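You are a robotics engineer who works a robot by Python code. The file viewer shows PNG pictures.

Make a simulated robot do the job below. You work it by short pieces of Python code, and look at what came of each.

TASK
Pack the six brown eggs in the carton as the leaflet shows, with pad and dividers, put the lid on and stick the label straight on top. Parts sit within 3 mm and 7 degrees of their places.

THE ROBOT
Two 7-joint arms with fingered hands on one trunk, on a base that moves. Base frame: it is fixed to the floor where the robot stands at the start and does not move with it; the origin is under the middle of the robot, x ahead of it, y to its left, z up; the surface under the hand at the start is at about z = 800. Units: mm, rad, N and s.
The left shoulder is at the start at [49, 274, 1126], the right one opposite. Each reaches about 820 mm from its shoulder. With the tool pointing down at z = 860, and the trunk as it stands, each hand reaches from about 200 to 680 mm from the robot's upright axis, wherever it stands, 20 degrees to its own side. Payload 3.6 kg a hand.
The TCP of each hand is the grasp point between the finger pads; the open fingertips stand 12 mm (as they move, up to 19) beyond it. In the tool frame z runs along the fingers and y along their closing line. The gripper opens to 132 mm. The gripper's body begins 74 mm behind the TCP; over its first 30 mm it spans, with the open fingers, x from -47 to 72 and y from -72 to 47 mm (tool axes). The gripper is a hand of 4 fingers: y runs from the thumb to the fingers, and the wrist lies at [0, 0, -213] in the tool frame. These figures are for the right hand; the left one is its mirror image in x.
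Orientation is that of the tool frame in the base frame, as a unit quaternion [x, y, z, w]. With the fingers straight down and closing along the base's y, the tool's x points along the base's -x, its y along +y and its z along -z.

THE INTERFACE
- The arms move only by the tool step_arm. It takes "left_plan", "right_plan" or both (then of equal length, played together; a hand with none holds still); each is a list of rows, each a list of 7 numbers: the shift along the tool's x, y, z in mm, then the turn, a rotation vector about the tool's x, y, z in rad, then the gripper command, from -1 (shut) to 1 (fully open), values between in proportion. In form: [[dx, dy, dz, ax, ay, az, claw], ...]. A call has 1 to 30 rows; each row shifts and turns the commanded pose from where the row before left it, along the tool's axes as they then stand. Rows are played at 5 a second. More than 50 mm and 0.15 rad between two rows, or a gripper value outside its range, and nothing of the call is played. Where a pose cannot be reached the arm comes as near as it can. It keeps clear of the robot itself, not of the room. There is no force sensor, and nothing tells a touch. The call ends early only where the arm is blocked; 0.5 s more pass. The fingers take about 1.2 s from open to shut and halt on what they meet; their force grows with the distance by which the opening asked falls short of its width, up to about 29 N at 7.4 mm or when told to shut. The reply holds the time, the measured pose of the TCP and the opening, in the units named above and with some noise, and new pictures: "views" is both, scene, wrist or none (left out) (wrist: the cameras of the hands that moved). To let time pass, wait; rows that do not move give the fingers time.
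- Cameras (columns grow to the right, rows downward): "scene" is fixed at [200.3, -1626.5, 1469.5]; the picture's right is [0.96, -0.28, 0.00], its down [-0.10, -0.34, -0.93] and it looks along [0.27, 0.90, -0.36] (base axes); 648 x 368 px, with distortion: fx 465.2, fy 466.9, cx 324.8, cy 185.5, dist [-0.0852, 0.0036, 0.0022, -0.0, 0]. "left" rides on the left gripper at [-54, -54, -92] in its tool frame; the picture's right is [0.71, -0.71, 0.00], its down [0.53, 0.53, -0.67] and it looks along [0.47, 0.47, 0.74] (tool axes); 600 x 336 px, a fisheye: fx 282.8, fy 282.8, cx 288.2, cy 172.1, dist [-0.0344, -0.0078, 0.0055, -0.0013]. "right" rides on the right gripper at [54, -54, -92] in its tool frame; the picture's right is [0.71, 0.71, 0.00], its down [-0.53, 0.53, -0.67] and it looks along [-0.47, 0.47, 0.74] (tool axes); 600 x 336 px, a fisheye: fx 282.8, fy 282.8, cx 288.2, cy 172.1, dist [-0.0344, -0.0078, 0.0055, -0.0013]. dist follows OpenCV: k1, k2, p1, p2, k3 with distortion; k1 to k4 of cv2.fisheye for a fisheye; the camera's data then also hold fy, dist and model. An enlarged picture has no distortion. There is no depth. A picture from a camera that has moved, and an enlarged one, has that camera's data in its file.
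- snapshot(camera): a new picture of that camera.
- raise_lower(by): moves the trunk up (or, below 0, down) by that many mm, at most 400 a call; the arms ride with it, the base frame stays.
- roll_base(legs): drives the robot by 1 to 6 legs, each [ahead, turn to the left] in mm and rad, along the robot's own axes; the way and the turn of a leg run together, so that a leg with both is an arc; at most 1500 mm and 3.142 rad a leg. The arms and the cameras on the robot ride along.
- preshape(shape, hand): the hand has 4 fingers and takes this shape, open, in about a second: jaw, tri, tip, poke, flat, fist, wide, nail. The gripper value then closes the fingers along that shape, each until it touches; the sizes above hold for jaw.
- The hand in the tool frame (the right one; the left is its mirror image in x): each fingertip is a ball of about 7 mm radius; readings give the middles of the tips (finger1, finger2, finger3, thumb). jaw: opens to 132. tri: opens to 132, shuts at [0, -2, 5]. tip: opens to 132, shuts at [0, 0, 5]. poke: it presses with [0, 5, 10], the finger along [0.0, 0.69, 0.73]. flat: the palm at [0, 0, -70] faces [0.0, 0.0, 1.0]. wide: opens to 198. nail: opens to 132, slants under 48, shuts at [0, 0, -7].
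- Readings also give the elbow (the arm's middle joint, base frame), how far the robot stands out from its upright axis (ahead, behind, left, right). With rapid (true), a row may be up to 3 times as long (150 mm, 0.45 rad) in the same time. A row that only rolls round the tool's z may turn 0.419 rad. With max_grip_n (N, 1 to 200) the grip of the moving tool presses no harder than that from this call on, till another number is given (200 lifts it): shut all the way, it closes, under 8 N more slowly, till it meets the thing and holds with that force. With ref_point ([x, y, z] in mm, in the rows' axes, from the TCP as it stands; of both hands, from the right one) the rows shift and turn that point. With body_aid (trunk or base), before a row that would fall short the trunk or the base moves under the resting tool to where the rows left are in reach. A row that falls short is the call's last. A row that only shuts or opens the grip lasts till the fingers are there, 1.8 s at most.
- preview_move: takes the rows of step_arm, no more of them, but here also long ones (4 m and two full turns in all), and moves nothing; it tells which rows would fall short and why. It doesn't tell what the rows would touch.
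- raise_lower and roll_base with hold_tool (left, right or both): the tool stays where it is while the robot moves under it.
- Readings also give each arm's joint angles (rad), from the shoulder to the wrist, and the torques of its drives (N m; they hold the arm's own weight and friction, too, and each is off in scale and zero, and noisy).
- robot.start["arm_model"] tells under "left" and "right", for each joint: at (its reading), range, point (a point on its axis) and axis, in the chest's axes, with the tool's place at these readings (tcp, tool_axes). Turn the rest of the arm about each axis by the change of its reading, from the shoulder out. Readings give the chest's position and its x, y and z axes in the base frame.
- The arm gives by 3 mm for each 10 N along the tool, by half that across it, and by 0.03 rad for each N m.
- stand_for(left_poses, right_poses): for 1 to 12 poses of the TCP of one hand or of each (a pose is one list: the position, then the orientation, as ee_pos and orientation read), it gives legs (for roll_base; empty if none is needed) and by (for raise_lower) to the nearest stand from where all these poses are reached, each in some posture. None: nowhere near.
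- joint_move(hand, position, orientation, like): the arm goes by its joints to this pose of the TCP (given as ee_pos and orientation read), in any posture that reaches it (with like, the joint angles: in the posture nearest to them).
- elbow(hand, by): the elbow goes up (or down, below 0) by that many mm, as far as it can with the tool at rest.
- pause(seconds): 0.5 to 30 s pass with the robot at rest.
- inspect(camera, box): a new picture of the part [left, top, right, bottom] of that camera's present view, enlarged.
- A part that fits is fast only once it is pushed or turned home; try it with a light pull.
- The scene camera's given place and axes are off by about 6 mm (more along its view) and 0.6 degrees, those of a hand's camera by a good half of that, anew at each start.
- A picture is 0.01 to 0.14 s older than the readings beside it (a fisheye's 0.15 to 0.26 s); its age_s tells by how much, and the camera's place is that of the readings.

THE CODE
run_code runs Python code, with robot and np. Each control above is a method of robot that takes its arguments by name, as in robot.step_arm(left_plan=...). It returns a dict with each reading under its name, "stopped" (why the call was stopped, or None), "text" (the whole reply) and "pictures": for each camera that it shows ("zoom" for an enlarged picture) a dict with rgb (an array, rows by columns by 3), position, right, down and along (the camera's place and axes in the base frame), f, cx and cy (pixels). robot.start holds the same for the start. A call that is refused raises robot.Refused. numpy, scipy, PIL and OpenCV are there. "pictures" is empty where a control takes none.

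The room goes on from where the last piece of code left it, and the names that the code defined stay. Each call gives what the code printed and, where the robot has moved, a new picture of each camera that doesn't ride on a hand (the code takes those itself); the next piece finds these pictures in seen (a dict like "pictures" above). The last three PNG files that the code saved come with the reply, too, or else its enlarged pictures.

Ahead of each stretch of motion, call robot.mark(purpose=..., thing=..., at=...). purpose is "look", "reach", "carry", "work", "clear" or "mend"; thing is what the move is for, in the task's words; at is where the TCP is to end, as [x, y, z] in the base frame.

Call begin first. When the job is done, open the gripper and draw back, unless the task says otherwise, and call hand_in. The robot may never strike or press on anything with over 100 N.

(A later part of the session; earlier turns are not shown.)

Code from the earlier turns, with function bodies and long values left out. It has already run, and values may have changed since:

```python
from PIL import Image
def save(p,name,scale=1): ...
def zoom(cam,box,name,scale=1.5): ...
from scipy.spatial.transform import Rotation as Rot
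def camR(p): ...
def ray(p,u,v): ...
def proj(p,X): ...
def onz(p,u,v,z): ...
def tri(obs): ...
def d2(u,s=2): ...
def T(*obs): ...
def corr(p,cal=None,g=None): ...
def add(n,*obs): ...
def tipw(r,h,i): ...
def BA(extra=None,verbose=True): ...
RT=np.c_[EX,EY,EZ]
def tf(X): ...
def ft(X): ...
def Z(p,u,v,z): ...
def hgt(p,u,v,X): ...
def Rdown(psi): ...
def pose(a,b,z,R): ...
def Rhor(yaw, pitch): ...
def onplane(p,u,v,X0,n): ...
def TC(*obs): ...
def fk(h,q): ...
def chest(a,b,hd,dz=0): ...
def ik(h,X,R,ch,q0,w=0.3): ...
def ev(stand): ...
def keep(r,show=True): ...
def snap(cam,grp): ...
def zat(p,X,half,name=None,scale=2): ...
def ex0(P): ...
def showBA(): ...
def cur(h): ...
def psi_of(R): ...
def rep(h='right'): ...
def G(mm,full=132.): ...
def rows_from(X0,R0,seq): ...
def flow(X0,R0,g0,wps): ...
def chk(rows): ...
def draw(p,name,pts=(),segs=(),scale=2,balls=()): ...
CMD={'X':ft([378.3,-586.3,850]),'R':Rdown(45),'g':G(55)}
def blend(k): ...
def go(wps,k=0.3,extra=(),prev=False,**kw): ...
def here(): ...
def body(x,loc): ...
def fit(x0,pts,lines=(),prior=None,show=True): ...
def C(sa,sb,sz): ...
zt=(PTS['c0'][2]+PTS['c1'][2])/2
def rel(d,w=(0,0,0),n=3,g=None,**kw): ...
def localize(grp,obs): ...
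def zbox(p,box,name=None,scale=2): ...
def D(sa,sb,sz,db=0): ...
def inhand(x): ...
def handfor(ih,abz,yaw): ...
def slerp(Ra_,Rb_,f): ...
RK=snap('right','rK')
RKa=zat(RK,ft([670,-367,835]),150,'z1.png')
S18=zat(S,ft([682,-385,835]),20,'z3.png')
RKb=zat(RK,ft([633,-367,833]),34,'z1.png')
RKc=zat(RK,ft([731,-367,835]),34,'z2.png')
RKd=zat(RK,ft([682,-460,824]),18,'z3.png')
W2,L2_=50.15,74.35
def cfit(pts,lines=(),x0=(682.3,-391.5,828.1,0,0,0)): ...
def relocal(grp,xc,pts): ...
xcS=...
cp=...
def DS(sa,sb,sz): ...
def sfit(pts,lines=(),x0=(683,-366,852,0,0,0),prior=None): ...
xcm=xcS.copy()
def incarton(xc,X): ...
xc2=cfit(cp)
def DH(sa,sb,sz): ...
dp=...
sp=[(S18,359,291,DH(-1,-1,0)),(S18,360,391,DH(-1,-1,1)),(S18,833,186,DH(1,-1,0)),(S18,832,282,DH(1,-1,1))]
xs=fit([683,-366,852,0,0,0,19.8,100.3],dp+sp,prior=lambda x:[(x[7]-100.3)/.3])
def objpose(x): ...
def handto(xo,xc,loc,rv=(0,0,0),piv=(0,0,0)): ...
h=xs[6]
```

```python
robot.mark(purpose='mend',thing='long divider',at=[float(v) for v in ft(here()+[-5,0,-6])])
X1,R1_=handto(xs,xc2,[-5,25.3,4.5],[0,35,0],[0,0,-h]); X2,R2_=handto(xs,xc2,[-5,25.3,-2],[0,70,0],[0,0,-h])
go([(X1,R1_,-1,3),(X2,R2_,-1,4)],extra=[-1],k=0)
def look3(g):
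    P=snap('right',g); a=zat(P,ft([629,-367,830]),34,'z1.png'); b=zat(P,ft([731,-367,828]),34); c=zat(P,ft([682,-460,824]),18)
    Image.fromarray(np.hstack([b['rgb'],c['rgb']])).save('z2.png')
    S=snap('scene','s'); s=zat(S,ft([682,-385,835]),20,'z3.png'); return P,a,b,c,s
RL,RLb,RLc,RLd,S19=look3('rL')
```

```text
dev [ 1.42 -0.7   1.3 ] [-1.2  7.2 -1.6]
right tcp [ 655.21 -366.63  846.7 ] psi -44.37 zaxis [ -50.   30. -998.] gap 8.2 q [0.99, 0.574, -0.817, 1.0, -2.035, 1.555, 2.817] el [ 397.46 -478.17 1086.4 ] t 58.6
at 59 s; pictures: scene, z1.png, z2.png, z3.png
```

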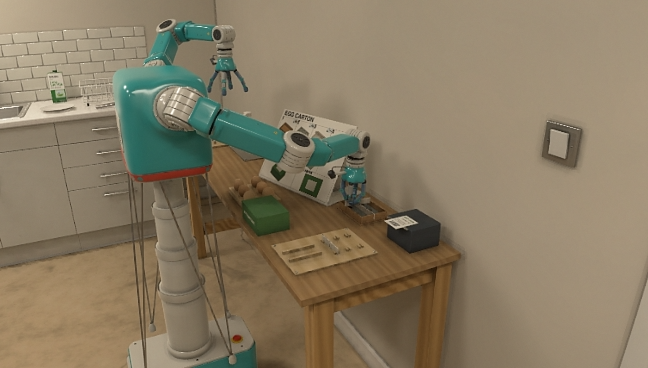

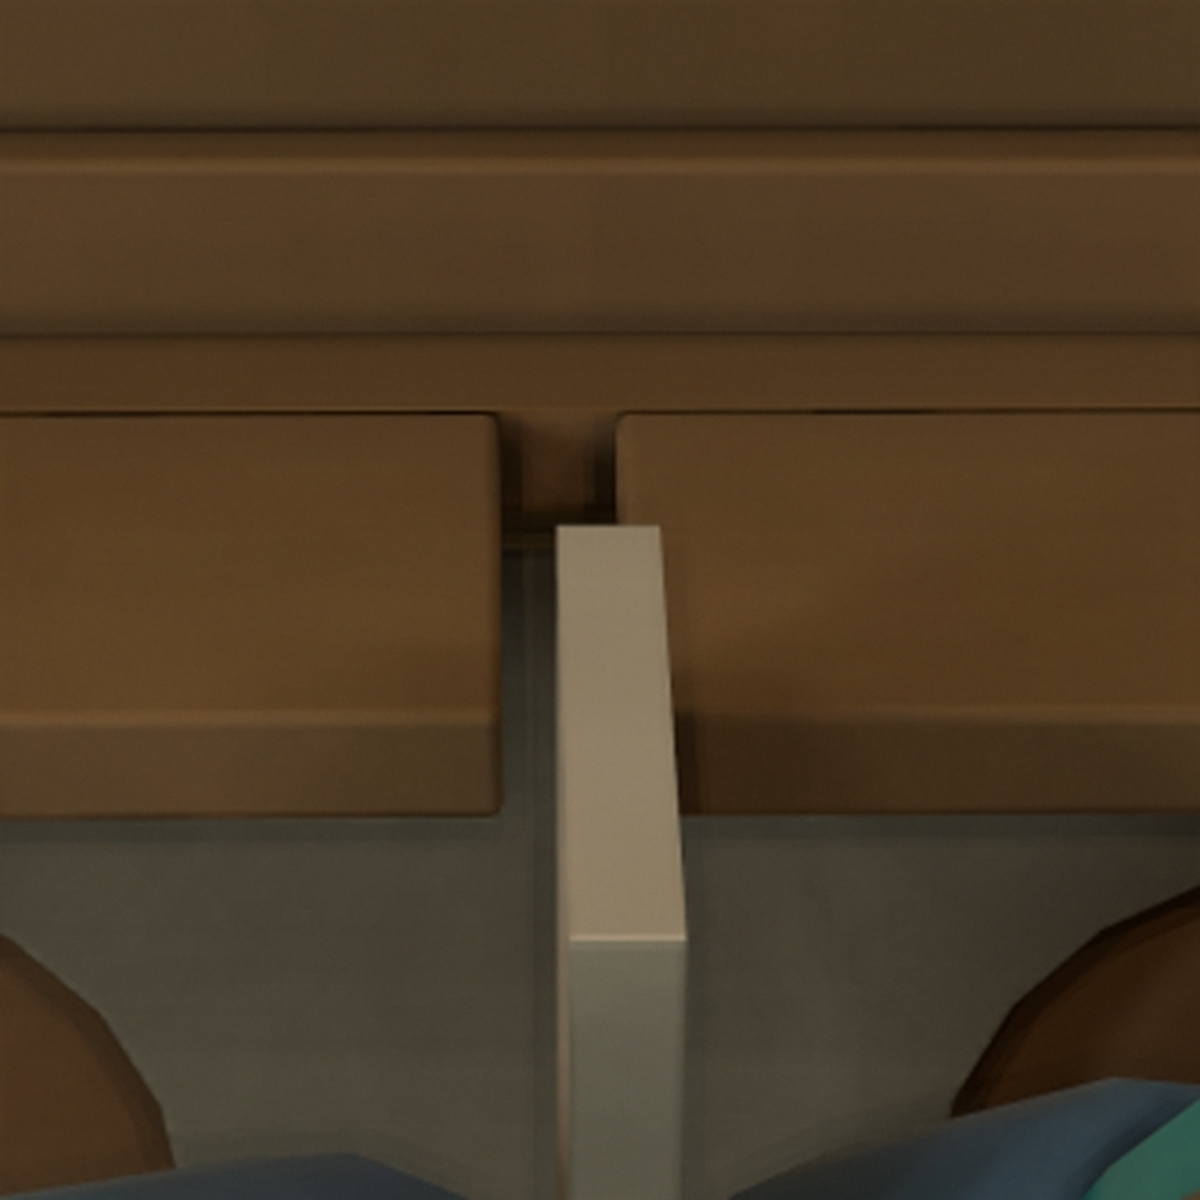

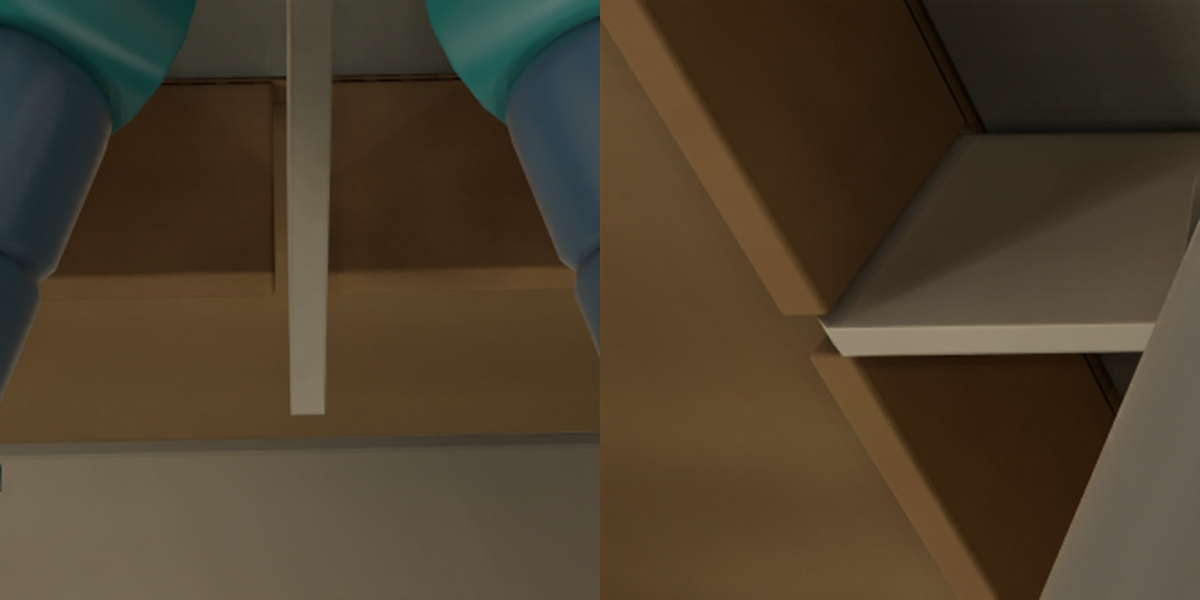

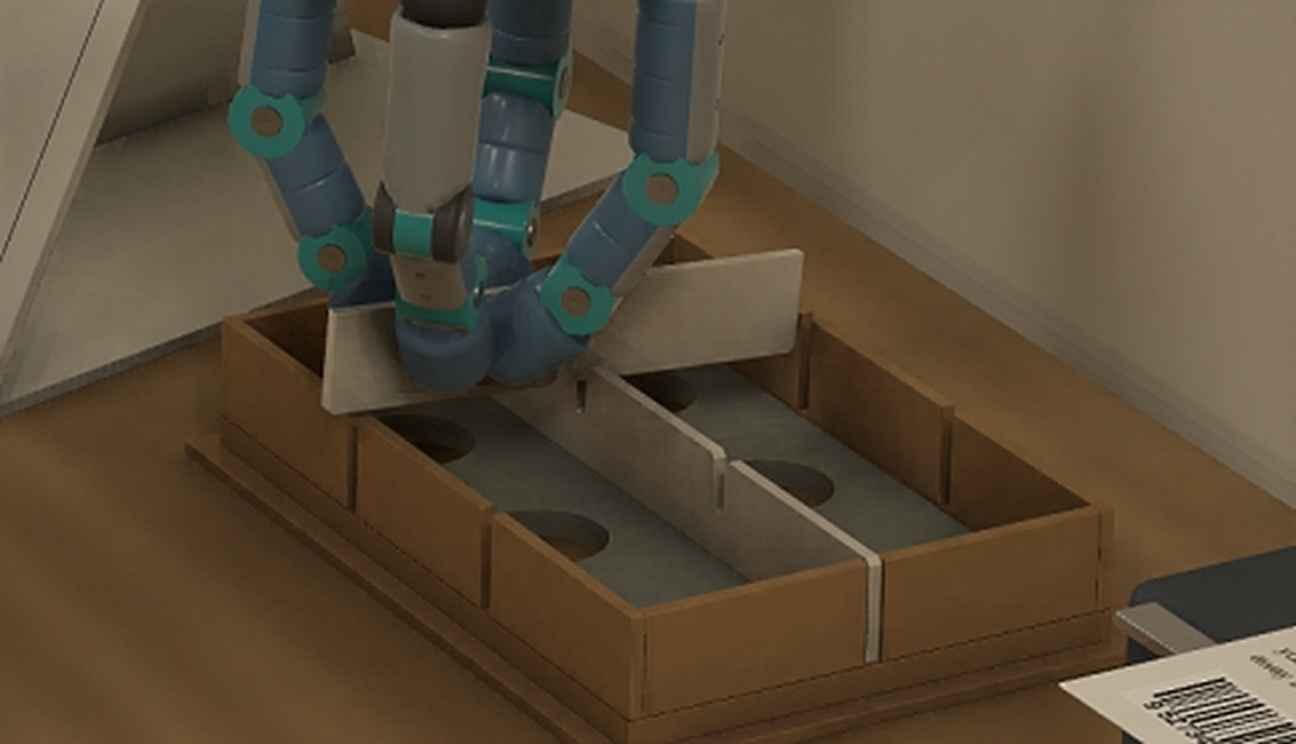

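```python
rel([0,-1.15,0],n=3,extra=[-1],k=0)
RM,RMb,RMc,RMd,S20=look3('rM')
```

```text
dev [ 0.03 -0.53 -0.5 ] [-0.4  4.6 -4.1]
right tcp [ 653.82 -367.6   844.9 ] psi -44.52 zaxis [ -47.   31. -998.] gap 8.6 q [0.986, 0.578, -0.817, 1.007, -2.035, 1.555, 2.819] el [ 396.01 -481.77 1086.  ] t 59.9
at 60 s; pictures: scene, z1.png, z2.png, z3.png
```

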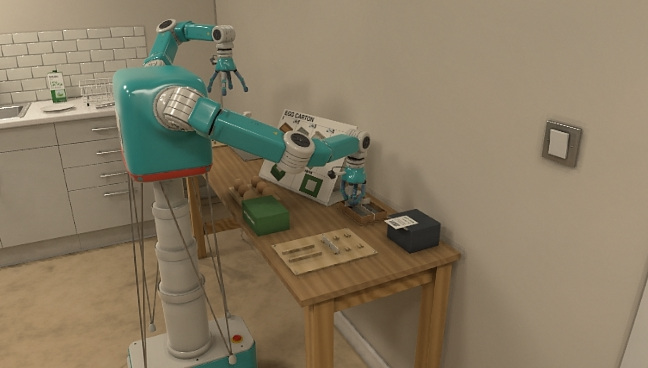

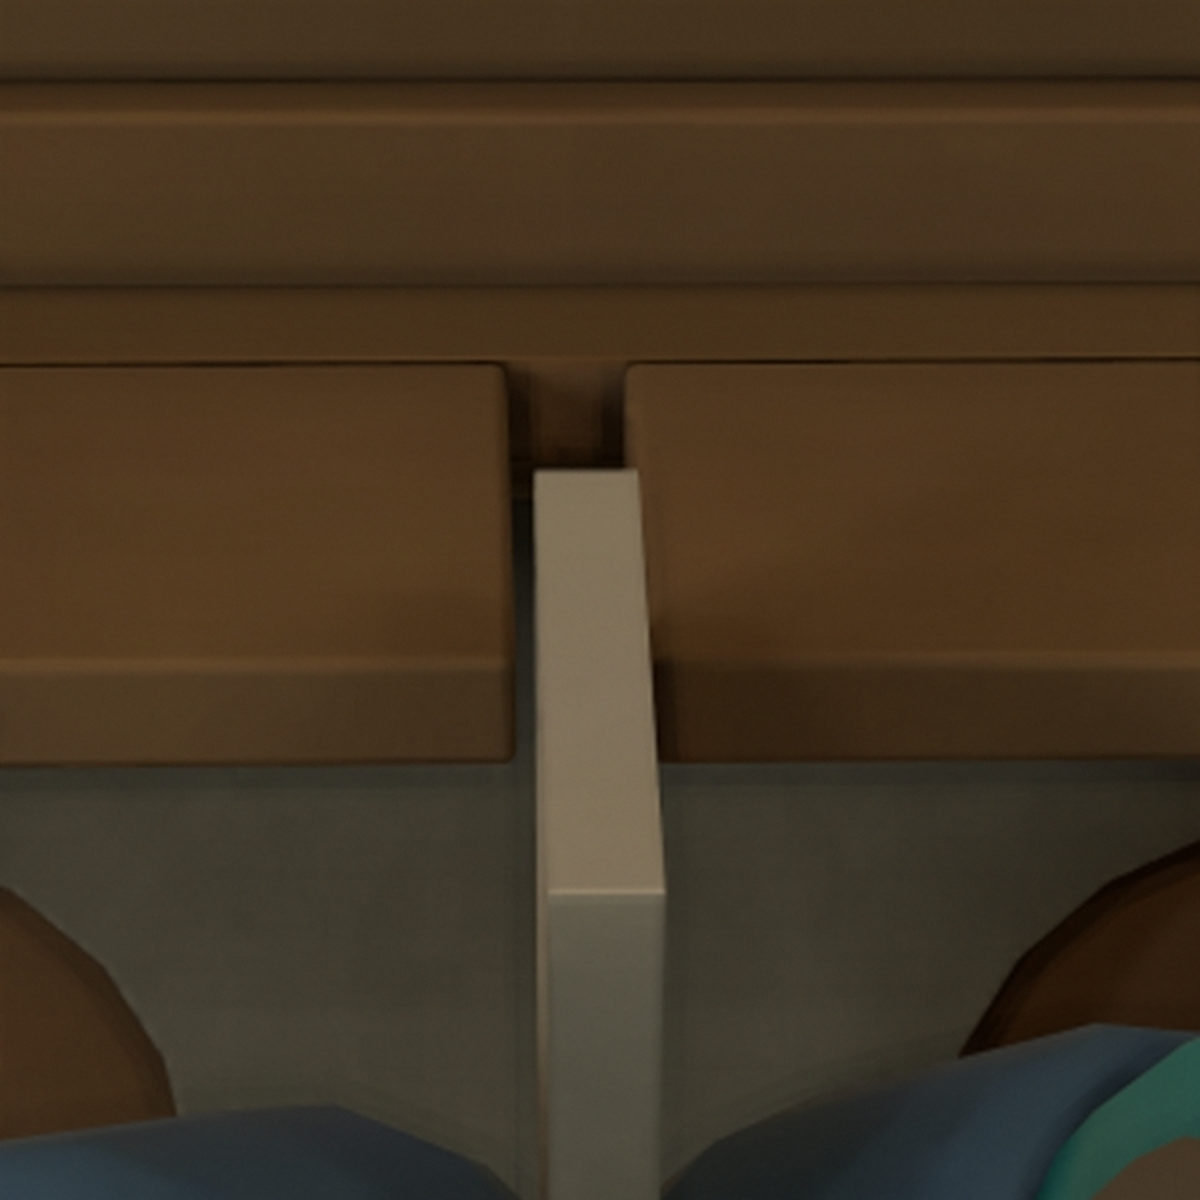

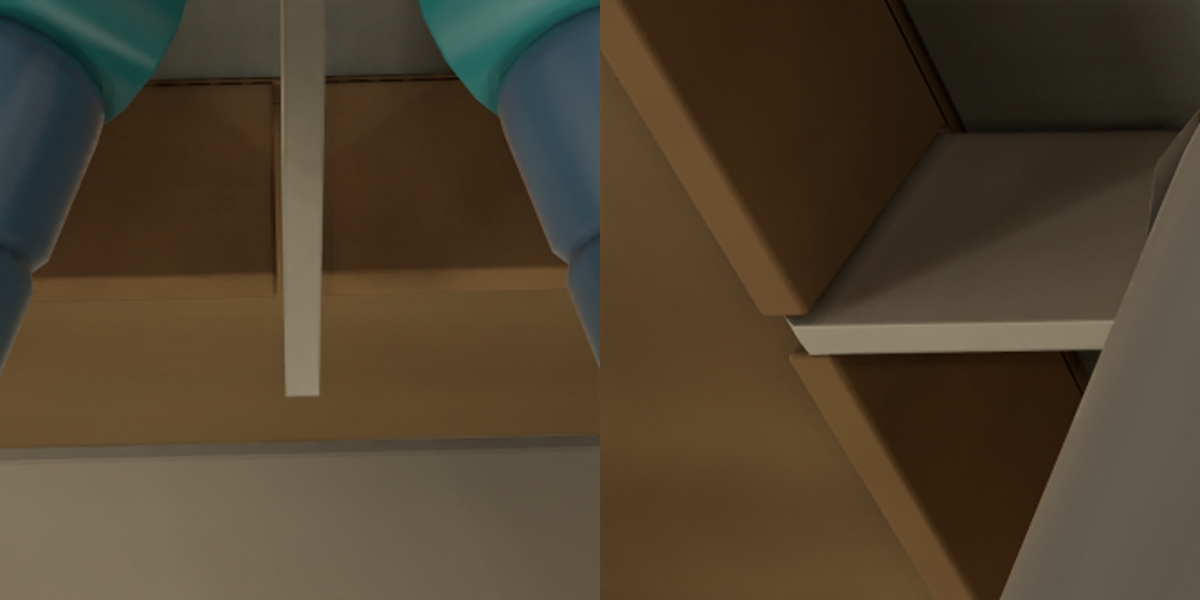

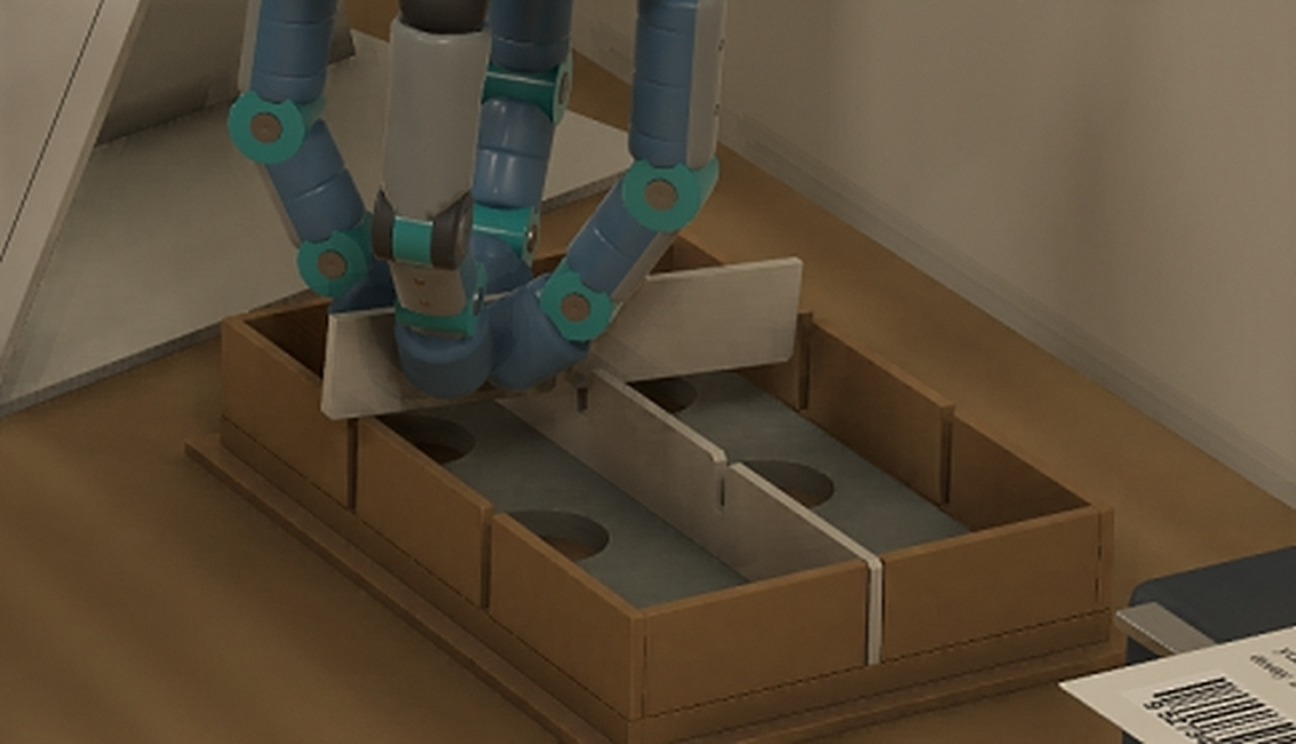

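```python
cp=[(RMb,512,662,[-W2,22.55,0]),(RMb,514,764,[-W2+3,22.55,0]),(RMb,507,362,[-W2,22.55,-20]),(RMb,626,361,[-W2,25.95,-20]),(RMc,550,546,[W2-3,22.55,0]),(RMc,550,590,[W2,22.55,0]),(RMd,328,628,[-1.7,-L2_,0]),(RMd,380,710,[1.7,-L2_,0])]
relocal('rM',xcS,cp); xc2=cfit(cp)
dp=[(RMb,549,891,DH(-1,-1,0)),(RMb,665,891,DH(-1,1,0)),(RMb,535,470,DH(-1,-1,1)),(RMb,638,470,DH(-1,1,1)),(RMc,572,792,DH(1,-1,0)),(RMc,638,792,DH(1,1,0))]
sp=[(S20,335,317,DH(-1,-1,0)),(S20,330,419,DH(-1,-1,1)),(S20,801,259,DH(1,-1,0)),(S20,795,356,DH(1,-1,1))]
xs=fit([679,-367,845,0,70,0,19,100.3],dp+sp,prior=lambda x:[(x[7]-100.3)/.3,(x[6]-19)/.2]); h=xs[6]
print([incarton(xc2,body(xs,DH(a,0,z)(xs))) for a in (-1,1) for z in (0,1)])
print('long end',incarton(xc2,Z(RMd,388,650,zt+.1)))
```

```text
loc [ 1.29 -0.19 -0.45 -1.41  0.73  5.57] [ 0.7 -0.3  0.2  3.3 -1.1 -0.2 -1.8  0.1  0.7 -0.7  0.9  0.2  0.8  0.5 -1.8 -1.8]
fit [ 682.22 -391.56  828.1     0.06   -0.55   10.56] 
 res [ 0.8 -0.5  0.3  3.1 -1.  -0.1 -1.7  0.2  0.5 -0.4  0.7  0.5  0.7  0.2 -1.9 -2.1  0.  -0.3] 
 sd [0.06 0.03 0.1  1.19 1.44 0.65]
fit [ 677.74 -367.25  844.25    0.59   79.58   10.78   18.99  100.2 ] 
 res [-1.   0.2  1.5 -0.2 -0.8 -0.   0.8 -0.2 -1.   0.6  1.  -0.3  2.5  1.3  0.7 -1.4  0.9  1.4 -1.2 -0.  -0.3 -0. ] 
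 sd [0.2  0.05 0.22 4.12 2.51 1.   0.14 0.27]
[array([-54.16,  24.35,  20.17]), array([-55.68,  24.36,   1.23]), array([45.73, 24.37, 12.15]), array([44.21, 24.39, -6.79])]
long end [ -0.82 -72.88   0.08]
at 60 s; pictures: none, as the robot has not moved
```

```python
robot.mark(purpose='carry',thing='short divider',at=[float(v) for v in ft([659,-367,828])])
X1,R1_=handto(xs,xc2,[-5.0,24.25,-5.5],[0,0,0],[0,0,-h])
go([(X1,R1_,-1,5)],extra=[-1],k=0)
RN,RNb,RNc,RNd,S21=look3('rN')
```

```text
dev [0.39 0.57 0.79] [-2.8  0.5 -0.8]
right tcp [ 653.38 -366.61  841.6 ] psi -44.27 zaxis [  37.   28. -999.] gap 8.7 q [0.932, 0.618, -0.817, 1.133, -2.08, 1.496, 2.882] el [ 384.93 -497.49 1080.3 ] t 61.6
at 62 s; pictures: scene, z1.png, z2.png, z3.png
```

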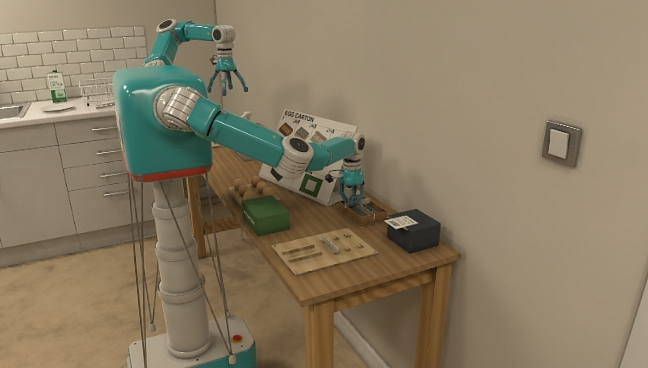

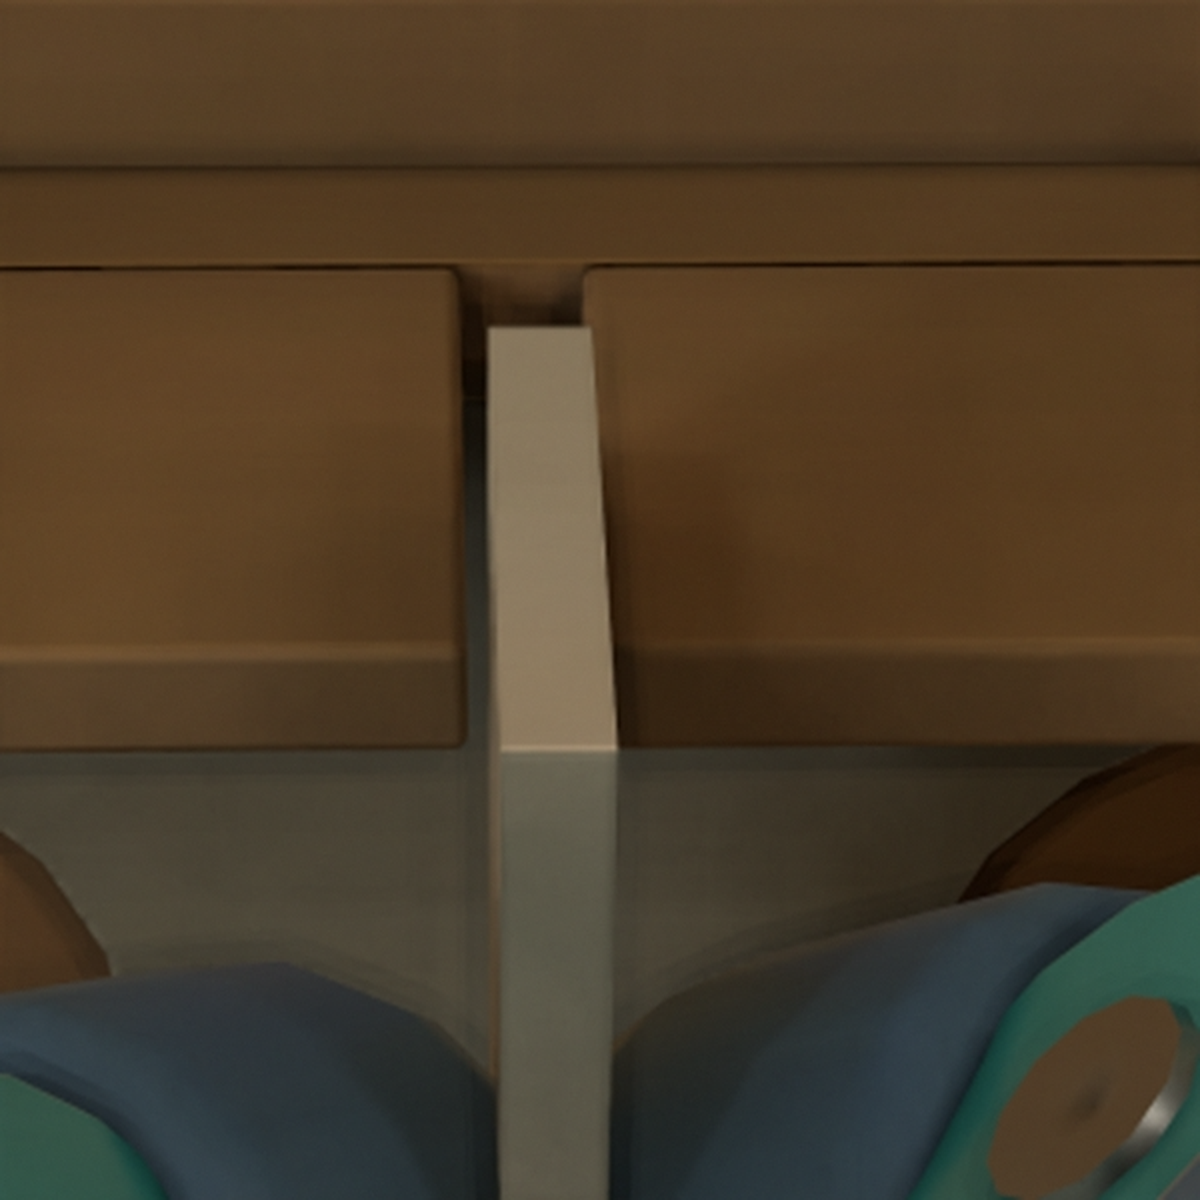

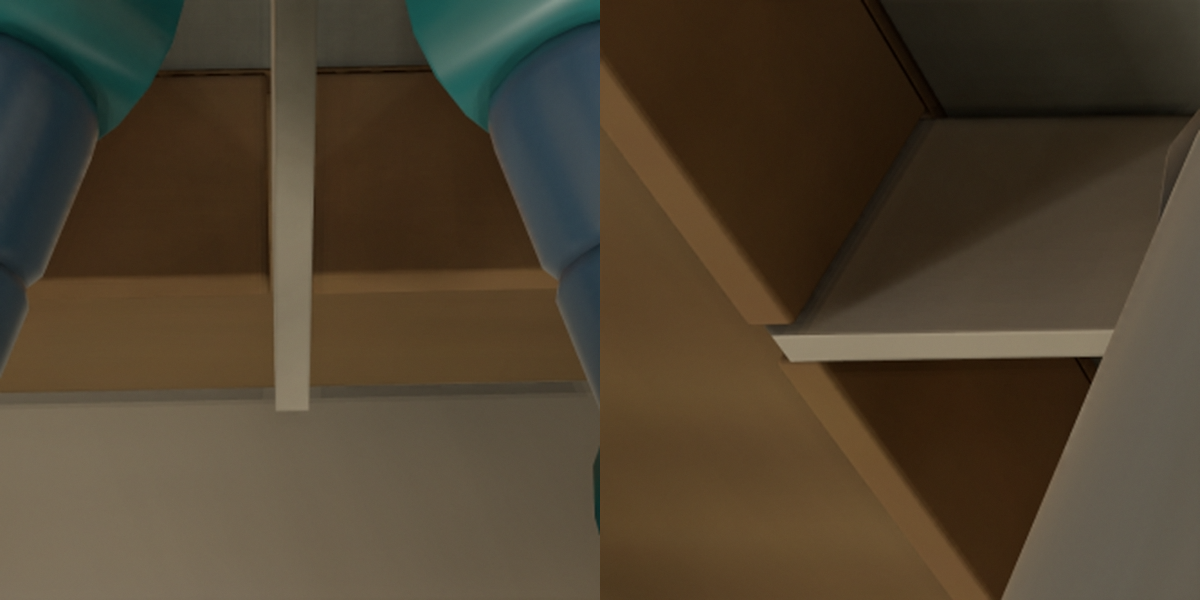

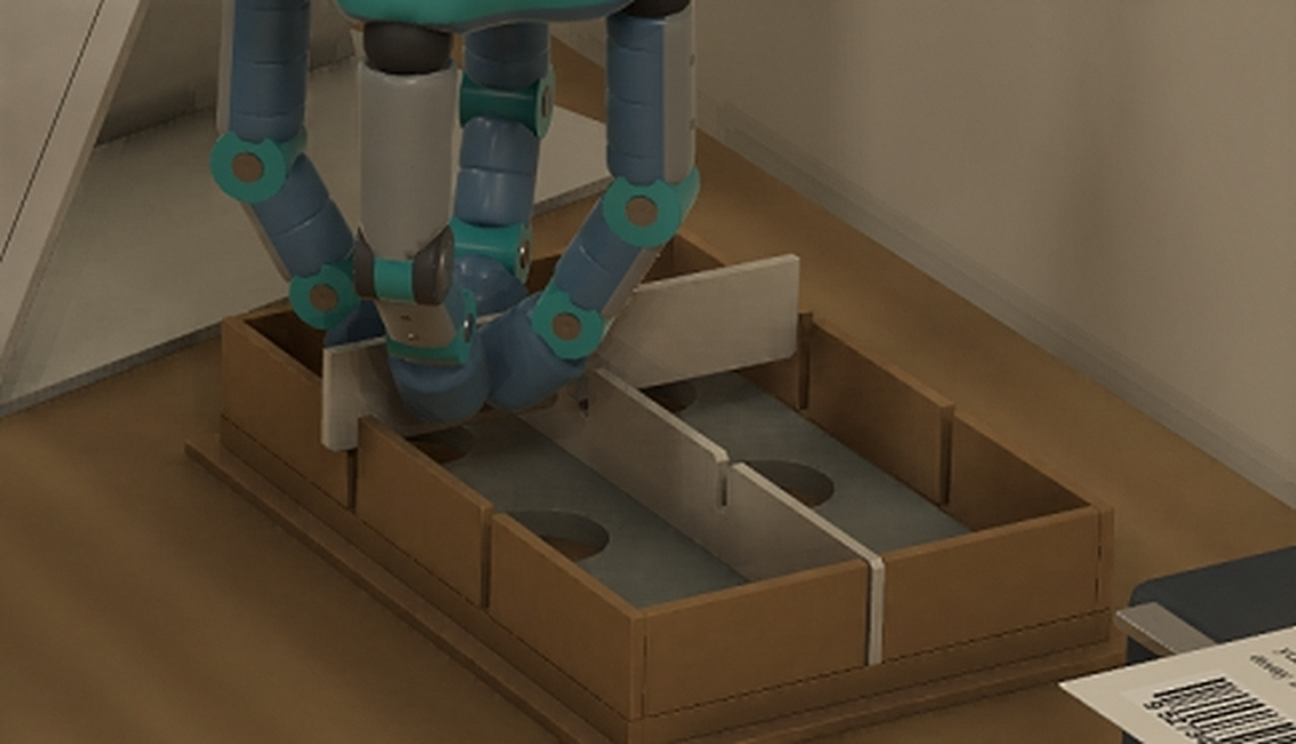

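```python
cp=[(RNb,464,651,[-W2,22.55,0]),(RNb,467,749,[-W2+3,22.55,0]),(RNb,458,267,[-W2,22.55,-20]),(RNb,582,265,[-W2,25.95,-20]),(RNc,540,554,[W2-3,22.55,0]),(RNd,298,648,[-1.7,-L2_,0]),(RNd,358,724,[1.7,-L2_,0])]
relocal('rN',xcS,cp); xc2=cfit(cp)
dp=[(RNb,501,748,DH(-1,-1,0)),(RNb,617,748,DH(-1,1,0)),(RNb,488,326,DH(-1,-1,1)),(RNb,590,326,DH(-1,1,1)),(RNc,552,821,DH(1,-1,0)),(RNc,618,821,DH(1,1,0))]
sp=[(S21,331,351,DH(-1,-1,0)),(S21,331,450,DH(-1,-1,1)),(S21,799,256,DH(1,-1,0)),(S21,797,353,DH(1,-1,1))]
xs=fit([679,-367,842,0,0,0,19,100.3],dp+sp,prior=lambda x:[(x[7]-100.25)/.2,(x[6]-19)/.1]); h=xs[6]
E=[incarton(xc2,body(xs,DH(a,0,z)(xs))) for a in (-1,1) for z in (0,1)]; print(E)
da=0.3-np.mean([e[0] for e in E]); print(da)
rel([da,da*0.0108-0.1,0],n=4,extra=[-1],k=0)
RO,ROb,ROc,ROd,S22=look3('rO')
```

```text
loc [ 1.67  0.95 -0.45 -2.21  2.32  4.51] [ 0.7 -0.3 -0.2  4.  -0.1 -0.7 -0.4  0.   0.1 -1.3  2.   2.  -1.8 -0.6]
fit [ 682.21 -391.57  828.13    0.72   -1.24   10.7 ] 
 res [ 0.6 -0.7 -0.3  3.7  0.1 -0.6 -0.2  0.1 -0.1 -0.2  1.8  1.5 -2.  -1.1  0.4 -0.6] 
 sd [0.09 0.04 0.13 1.26 1.61 0.77]
fit [ 676.48 -367.36  841.18   -1.11    0.11    6.36   18.95  100.25] 
 res [-1.1  0.4  1.6  0.1 -1.1 -0.2  1.1 -0.3 -1.   0.5  0.9 -0.2  0.6  2.6 -0.1  0.7 -0.   1.4 -0.7 -0.6  0.  -0.5] 
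 sd [0.15 0.05 0.16 4.54 1.84 1.05 0.09 0.17]
[array([-55.58,  24.5 ,  13.11]), array([-55.61,  24.46,  -5.84]), array([44.67, 24.06, 12.98]), array([44.65, 24.03, -5.98])]
5.767544287762781
dev [ 0.8  -0.07  0.39] [-2.8  0.5 -0.8]
right tcp [ 659.56 -367.29  841.2 ] psi -44.27 zaxis [  37.   28. -999.] gap 8.7 q [0.948, 0.606, -0.817, 1.094, -2.079, 1.491, 2.862] el [ 388.54 -492.54 1082.7 ] t 63.1
at 63 s; pictures: scene, z1.png, z2.png, z3.png
```

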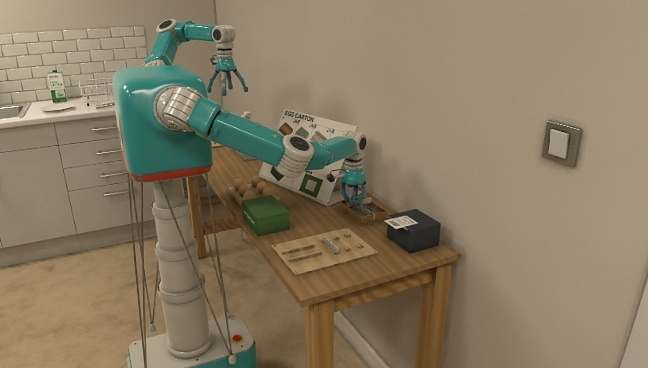

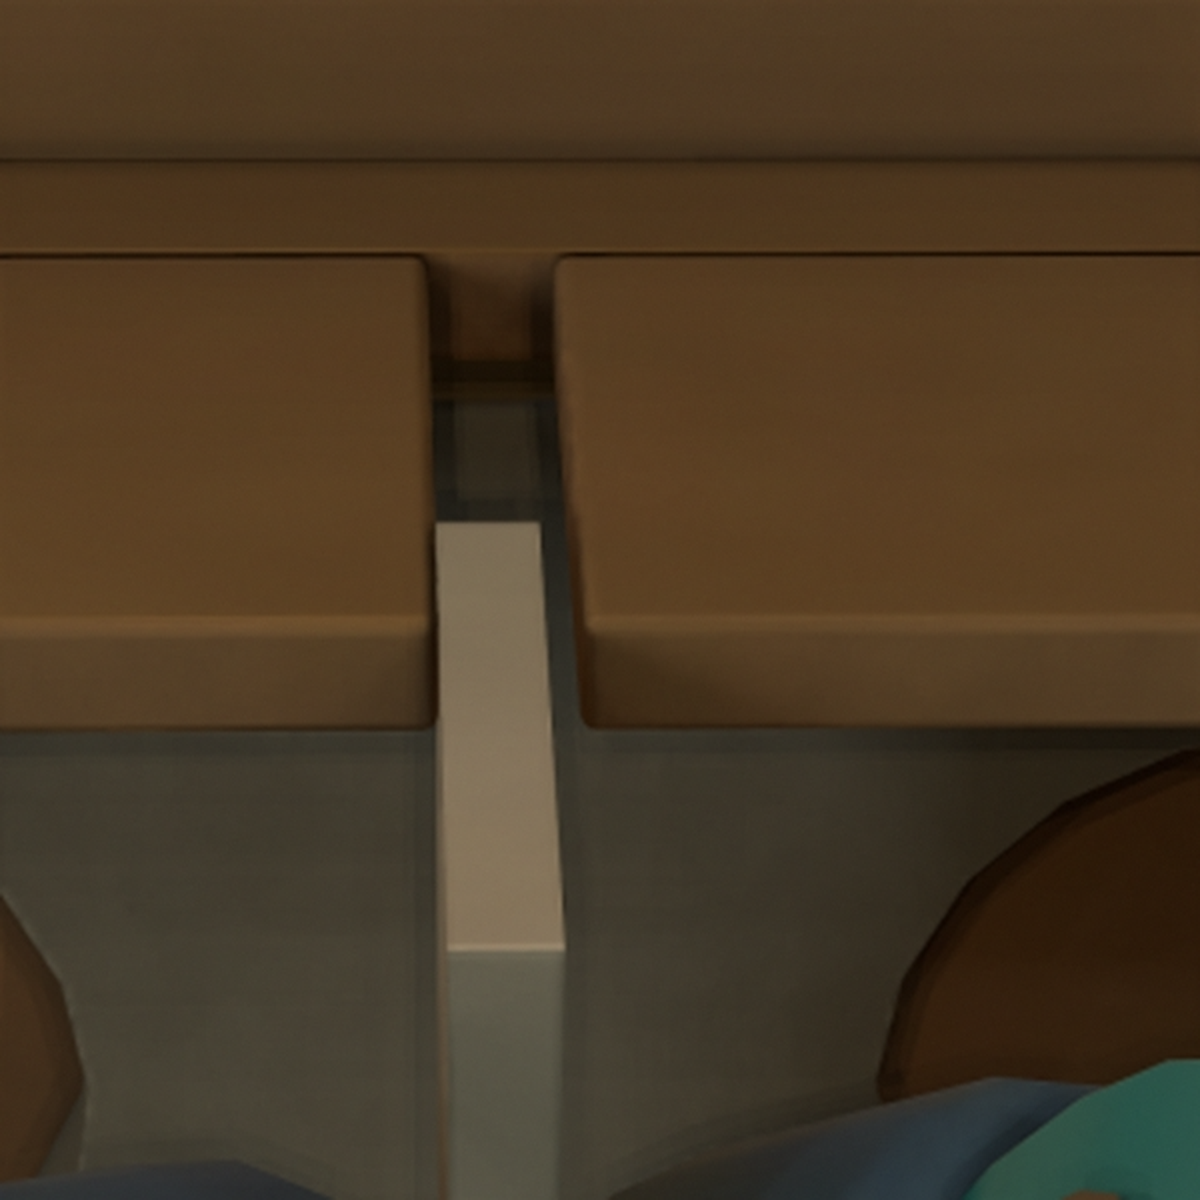

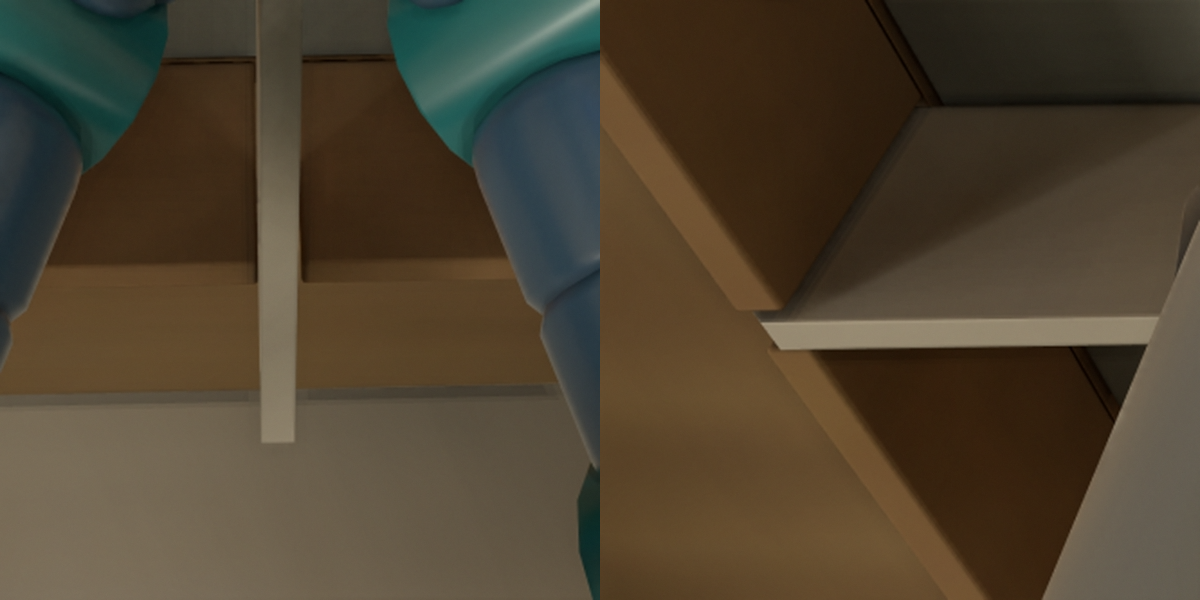

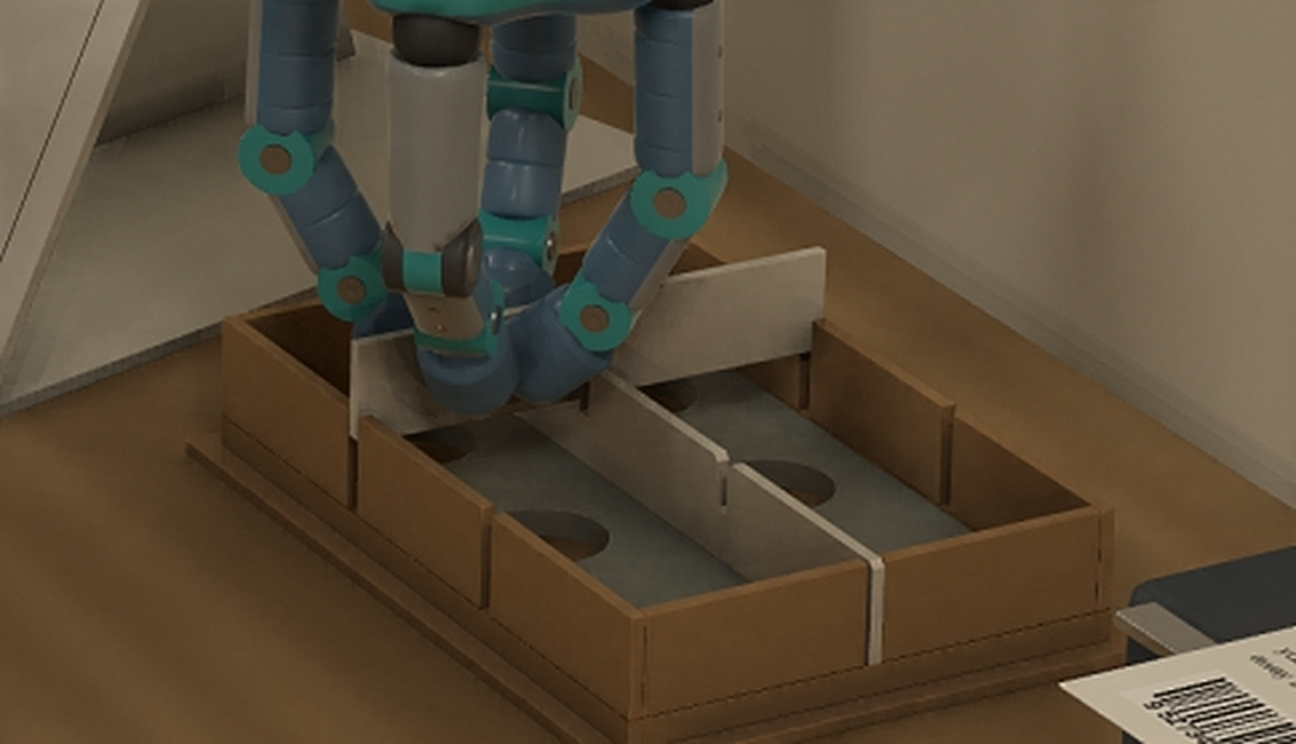

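```python
cp=[(ROb,434,622,[-W2,22.55,0]),(ROb,436,729,[-W2+3,22.55,0]),(ROb,427,255,[-W2,22.55,-20]),(ROb,555,254,[-W2,25.95,-20]),(ROb,583,620,[-W2,25.95,0]),(ROc,512,566,[W2,22.55,0]),(ROc,608,563,[W2,25.95,0]),(ROd,278,620,[-1.7,-L2_,0]),(ROd,338,698,[1.7,-L2_,0])]
relocal('rO',xcS,cp); xc2=cfit(cp)
dp=[(ROb,448,947,DH(-1,-1,0)),(ROb,565,947,DH(-1,1,0)),(ROb,436,522,DH(-1,-1,1)),(ROb,540,522,DH(-1,1,1)),(ROc,522,884,DH(1,-1,0)),(ROc,588,884,DH(1,1,0))]
sp=[(S22,358,343,DH(-1,-1,0)),(S22,825,249,DH(1,-1,0))]
xs=fit([682,-367,842,0,0,0,19,100.3],dp+sp,prior=lambda x:[(x[7]-100.25)/.1,(x[6]-19)/.05]); h=xs[6]
E=[incarton(xc2,body(xs,DH(a,0,z)(xs))) for a in (-1,1) for z in (0,1)]; print(E)
da=np.clip(0.3-np.mean([e[0] for e in E]),-1,1); print(da)
x=here()
go([(x+[da,0.25,-1.5],CMD['R'],-1,2),(x+[da,0.25,-6.5],CMD['R'],-1,4)],extra=[-1],k=0)
RP,RPb,RPc,RPd,S23=look3('rP')
```

```text
loc [ 1.71  1.1   0.28 -0.8   0.93  7.01] [ 1.6  0.   0.9  3.6 -0.4 -1.6 -1.  -1.3 -0.9  0.6  3.1 -0.3 -1.8  0.3  1.7  0.9 -0.9 -0.7]
fit [ 682.28 -391.58  828.02   -0.42   -1.33   10.15] 
 res [ 1.7 -0.2  1.   3.4 -0.5 -1.1 -1.1 -0.7 -0.9  0.5  2.4 -0.1 -2.5  0.6  1.8  0.4 -0.9 -1.1 -0.2 -0.7] 
 sd [0.09 0.04 0.12 1.26 1.45 0.95]
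fit [ 682.05 -367.8   841.89    1.82    1.46    9.41   18.99  100.23] 
 res [-0.9  0.4  1.2  0.1 -0.6 -0.3  0.6 -0.4 -0.9  0.5  1.  -0.2  1.3  2.5  0.1  1.  -0.2 -0.3] 
 sd [0.15 0.05 0.16 3.58 1.69 1.   0.05 0.1 ]
[array([-50.08,  23.82,  14.01]), array([-50.13,  23.86,  -4.97]), array([50.15, 23.74, 13.74]), array([50.1 , 23.79, -5.25])]
0.292508684468417
dev [0.2  0.25 0.39] [-2.8  0.5 -0.8]
right tcp [ 659.25 -366.73  834.7 ] psi -44.27 zaxis [  37.   28. -999.] gap 8.0 q [0.944, 0.597, -0.822, 1.075, -2.084, 1.475, 2.854] el [ 386.69 -490.9  1078.5 ] t 65.0
at 65 s; pictures: scene, z1.png, z2.png, z3.png
```

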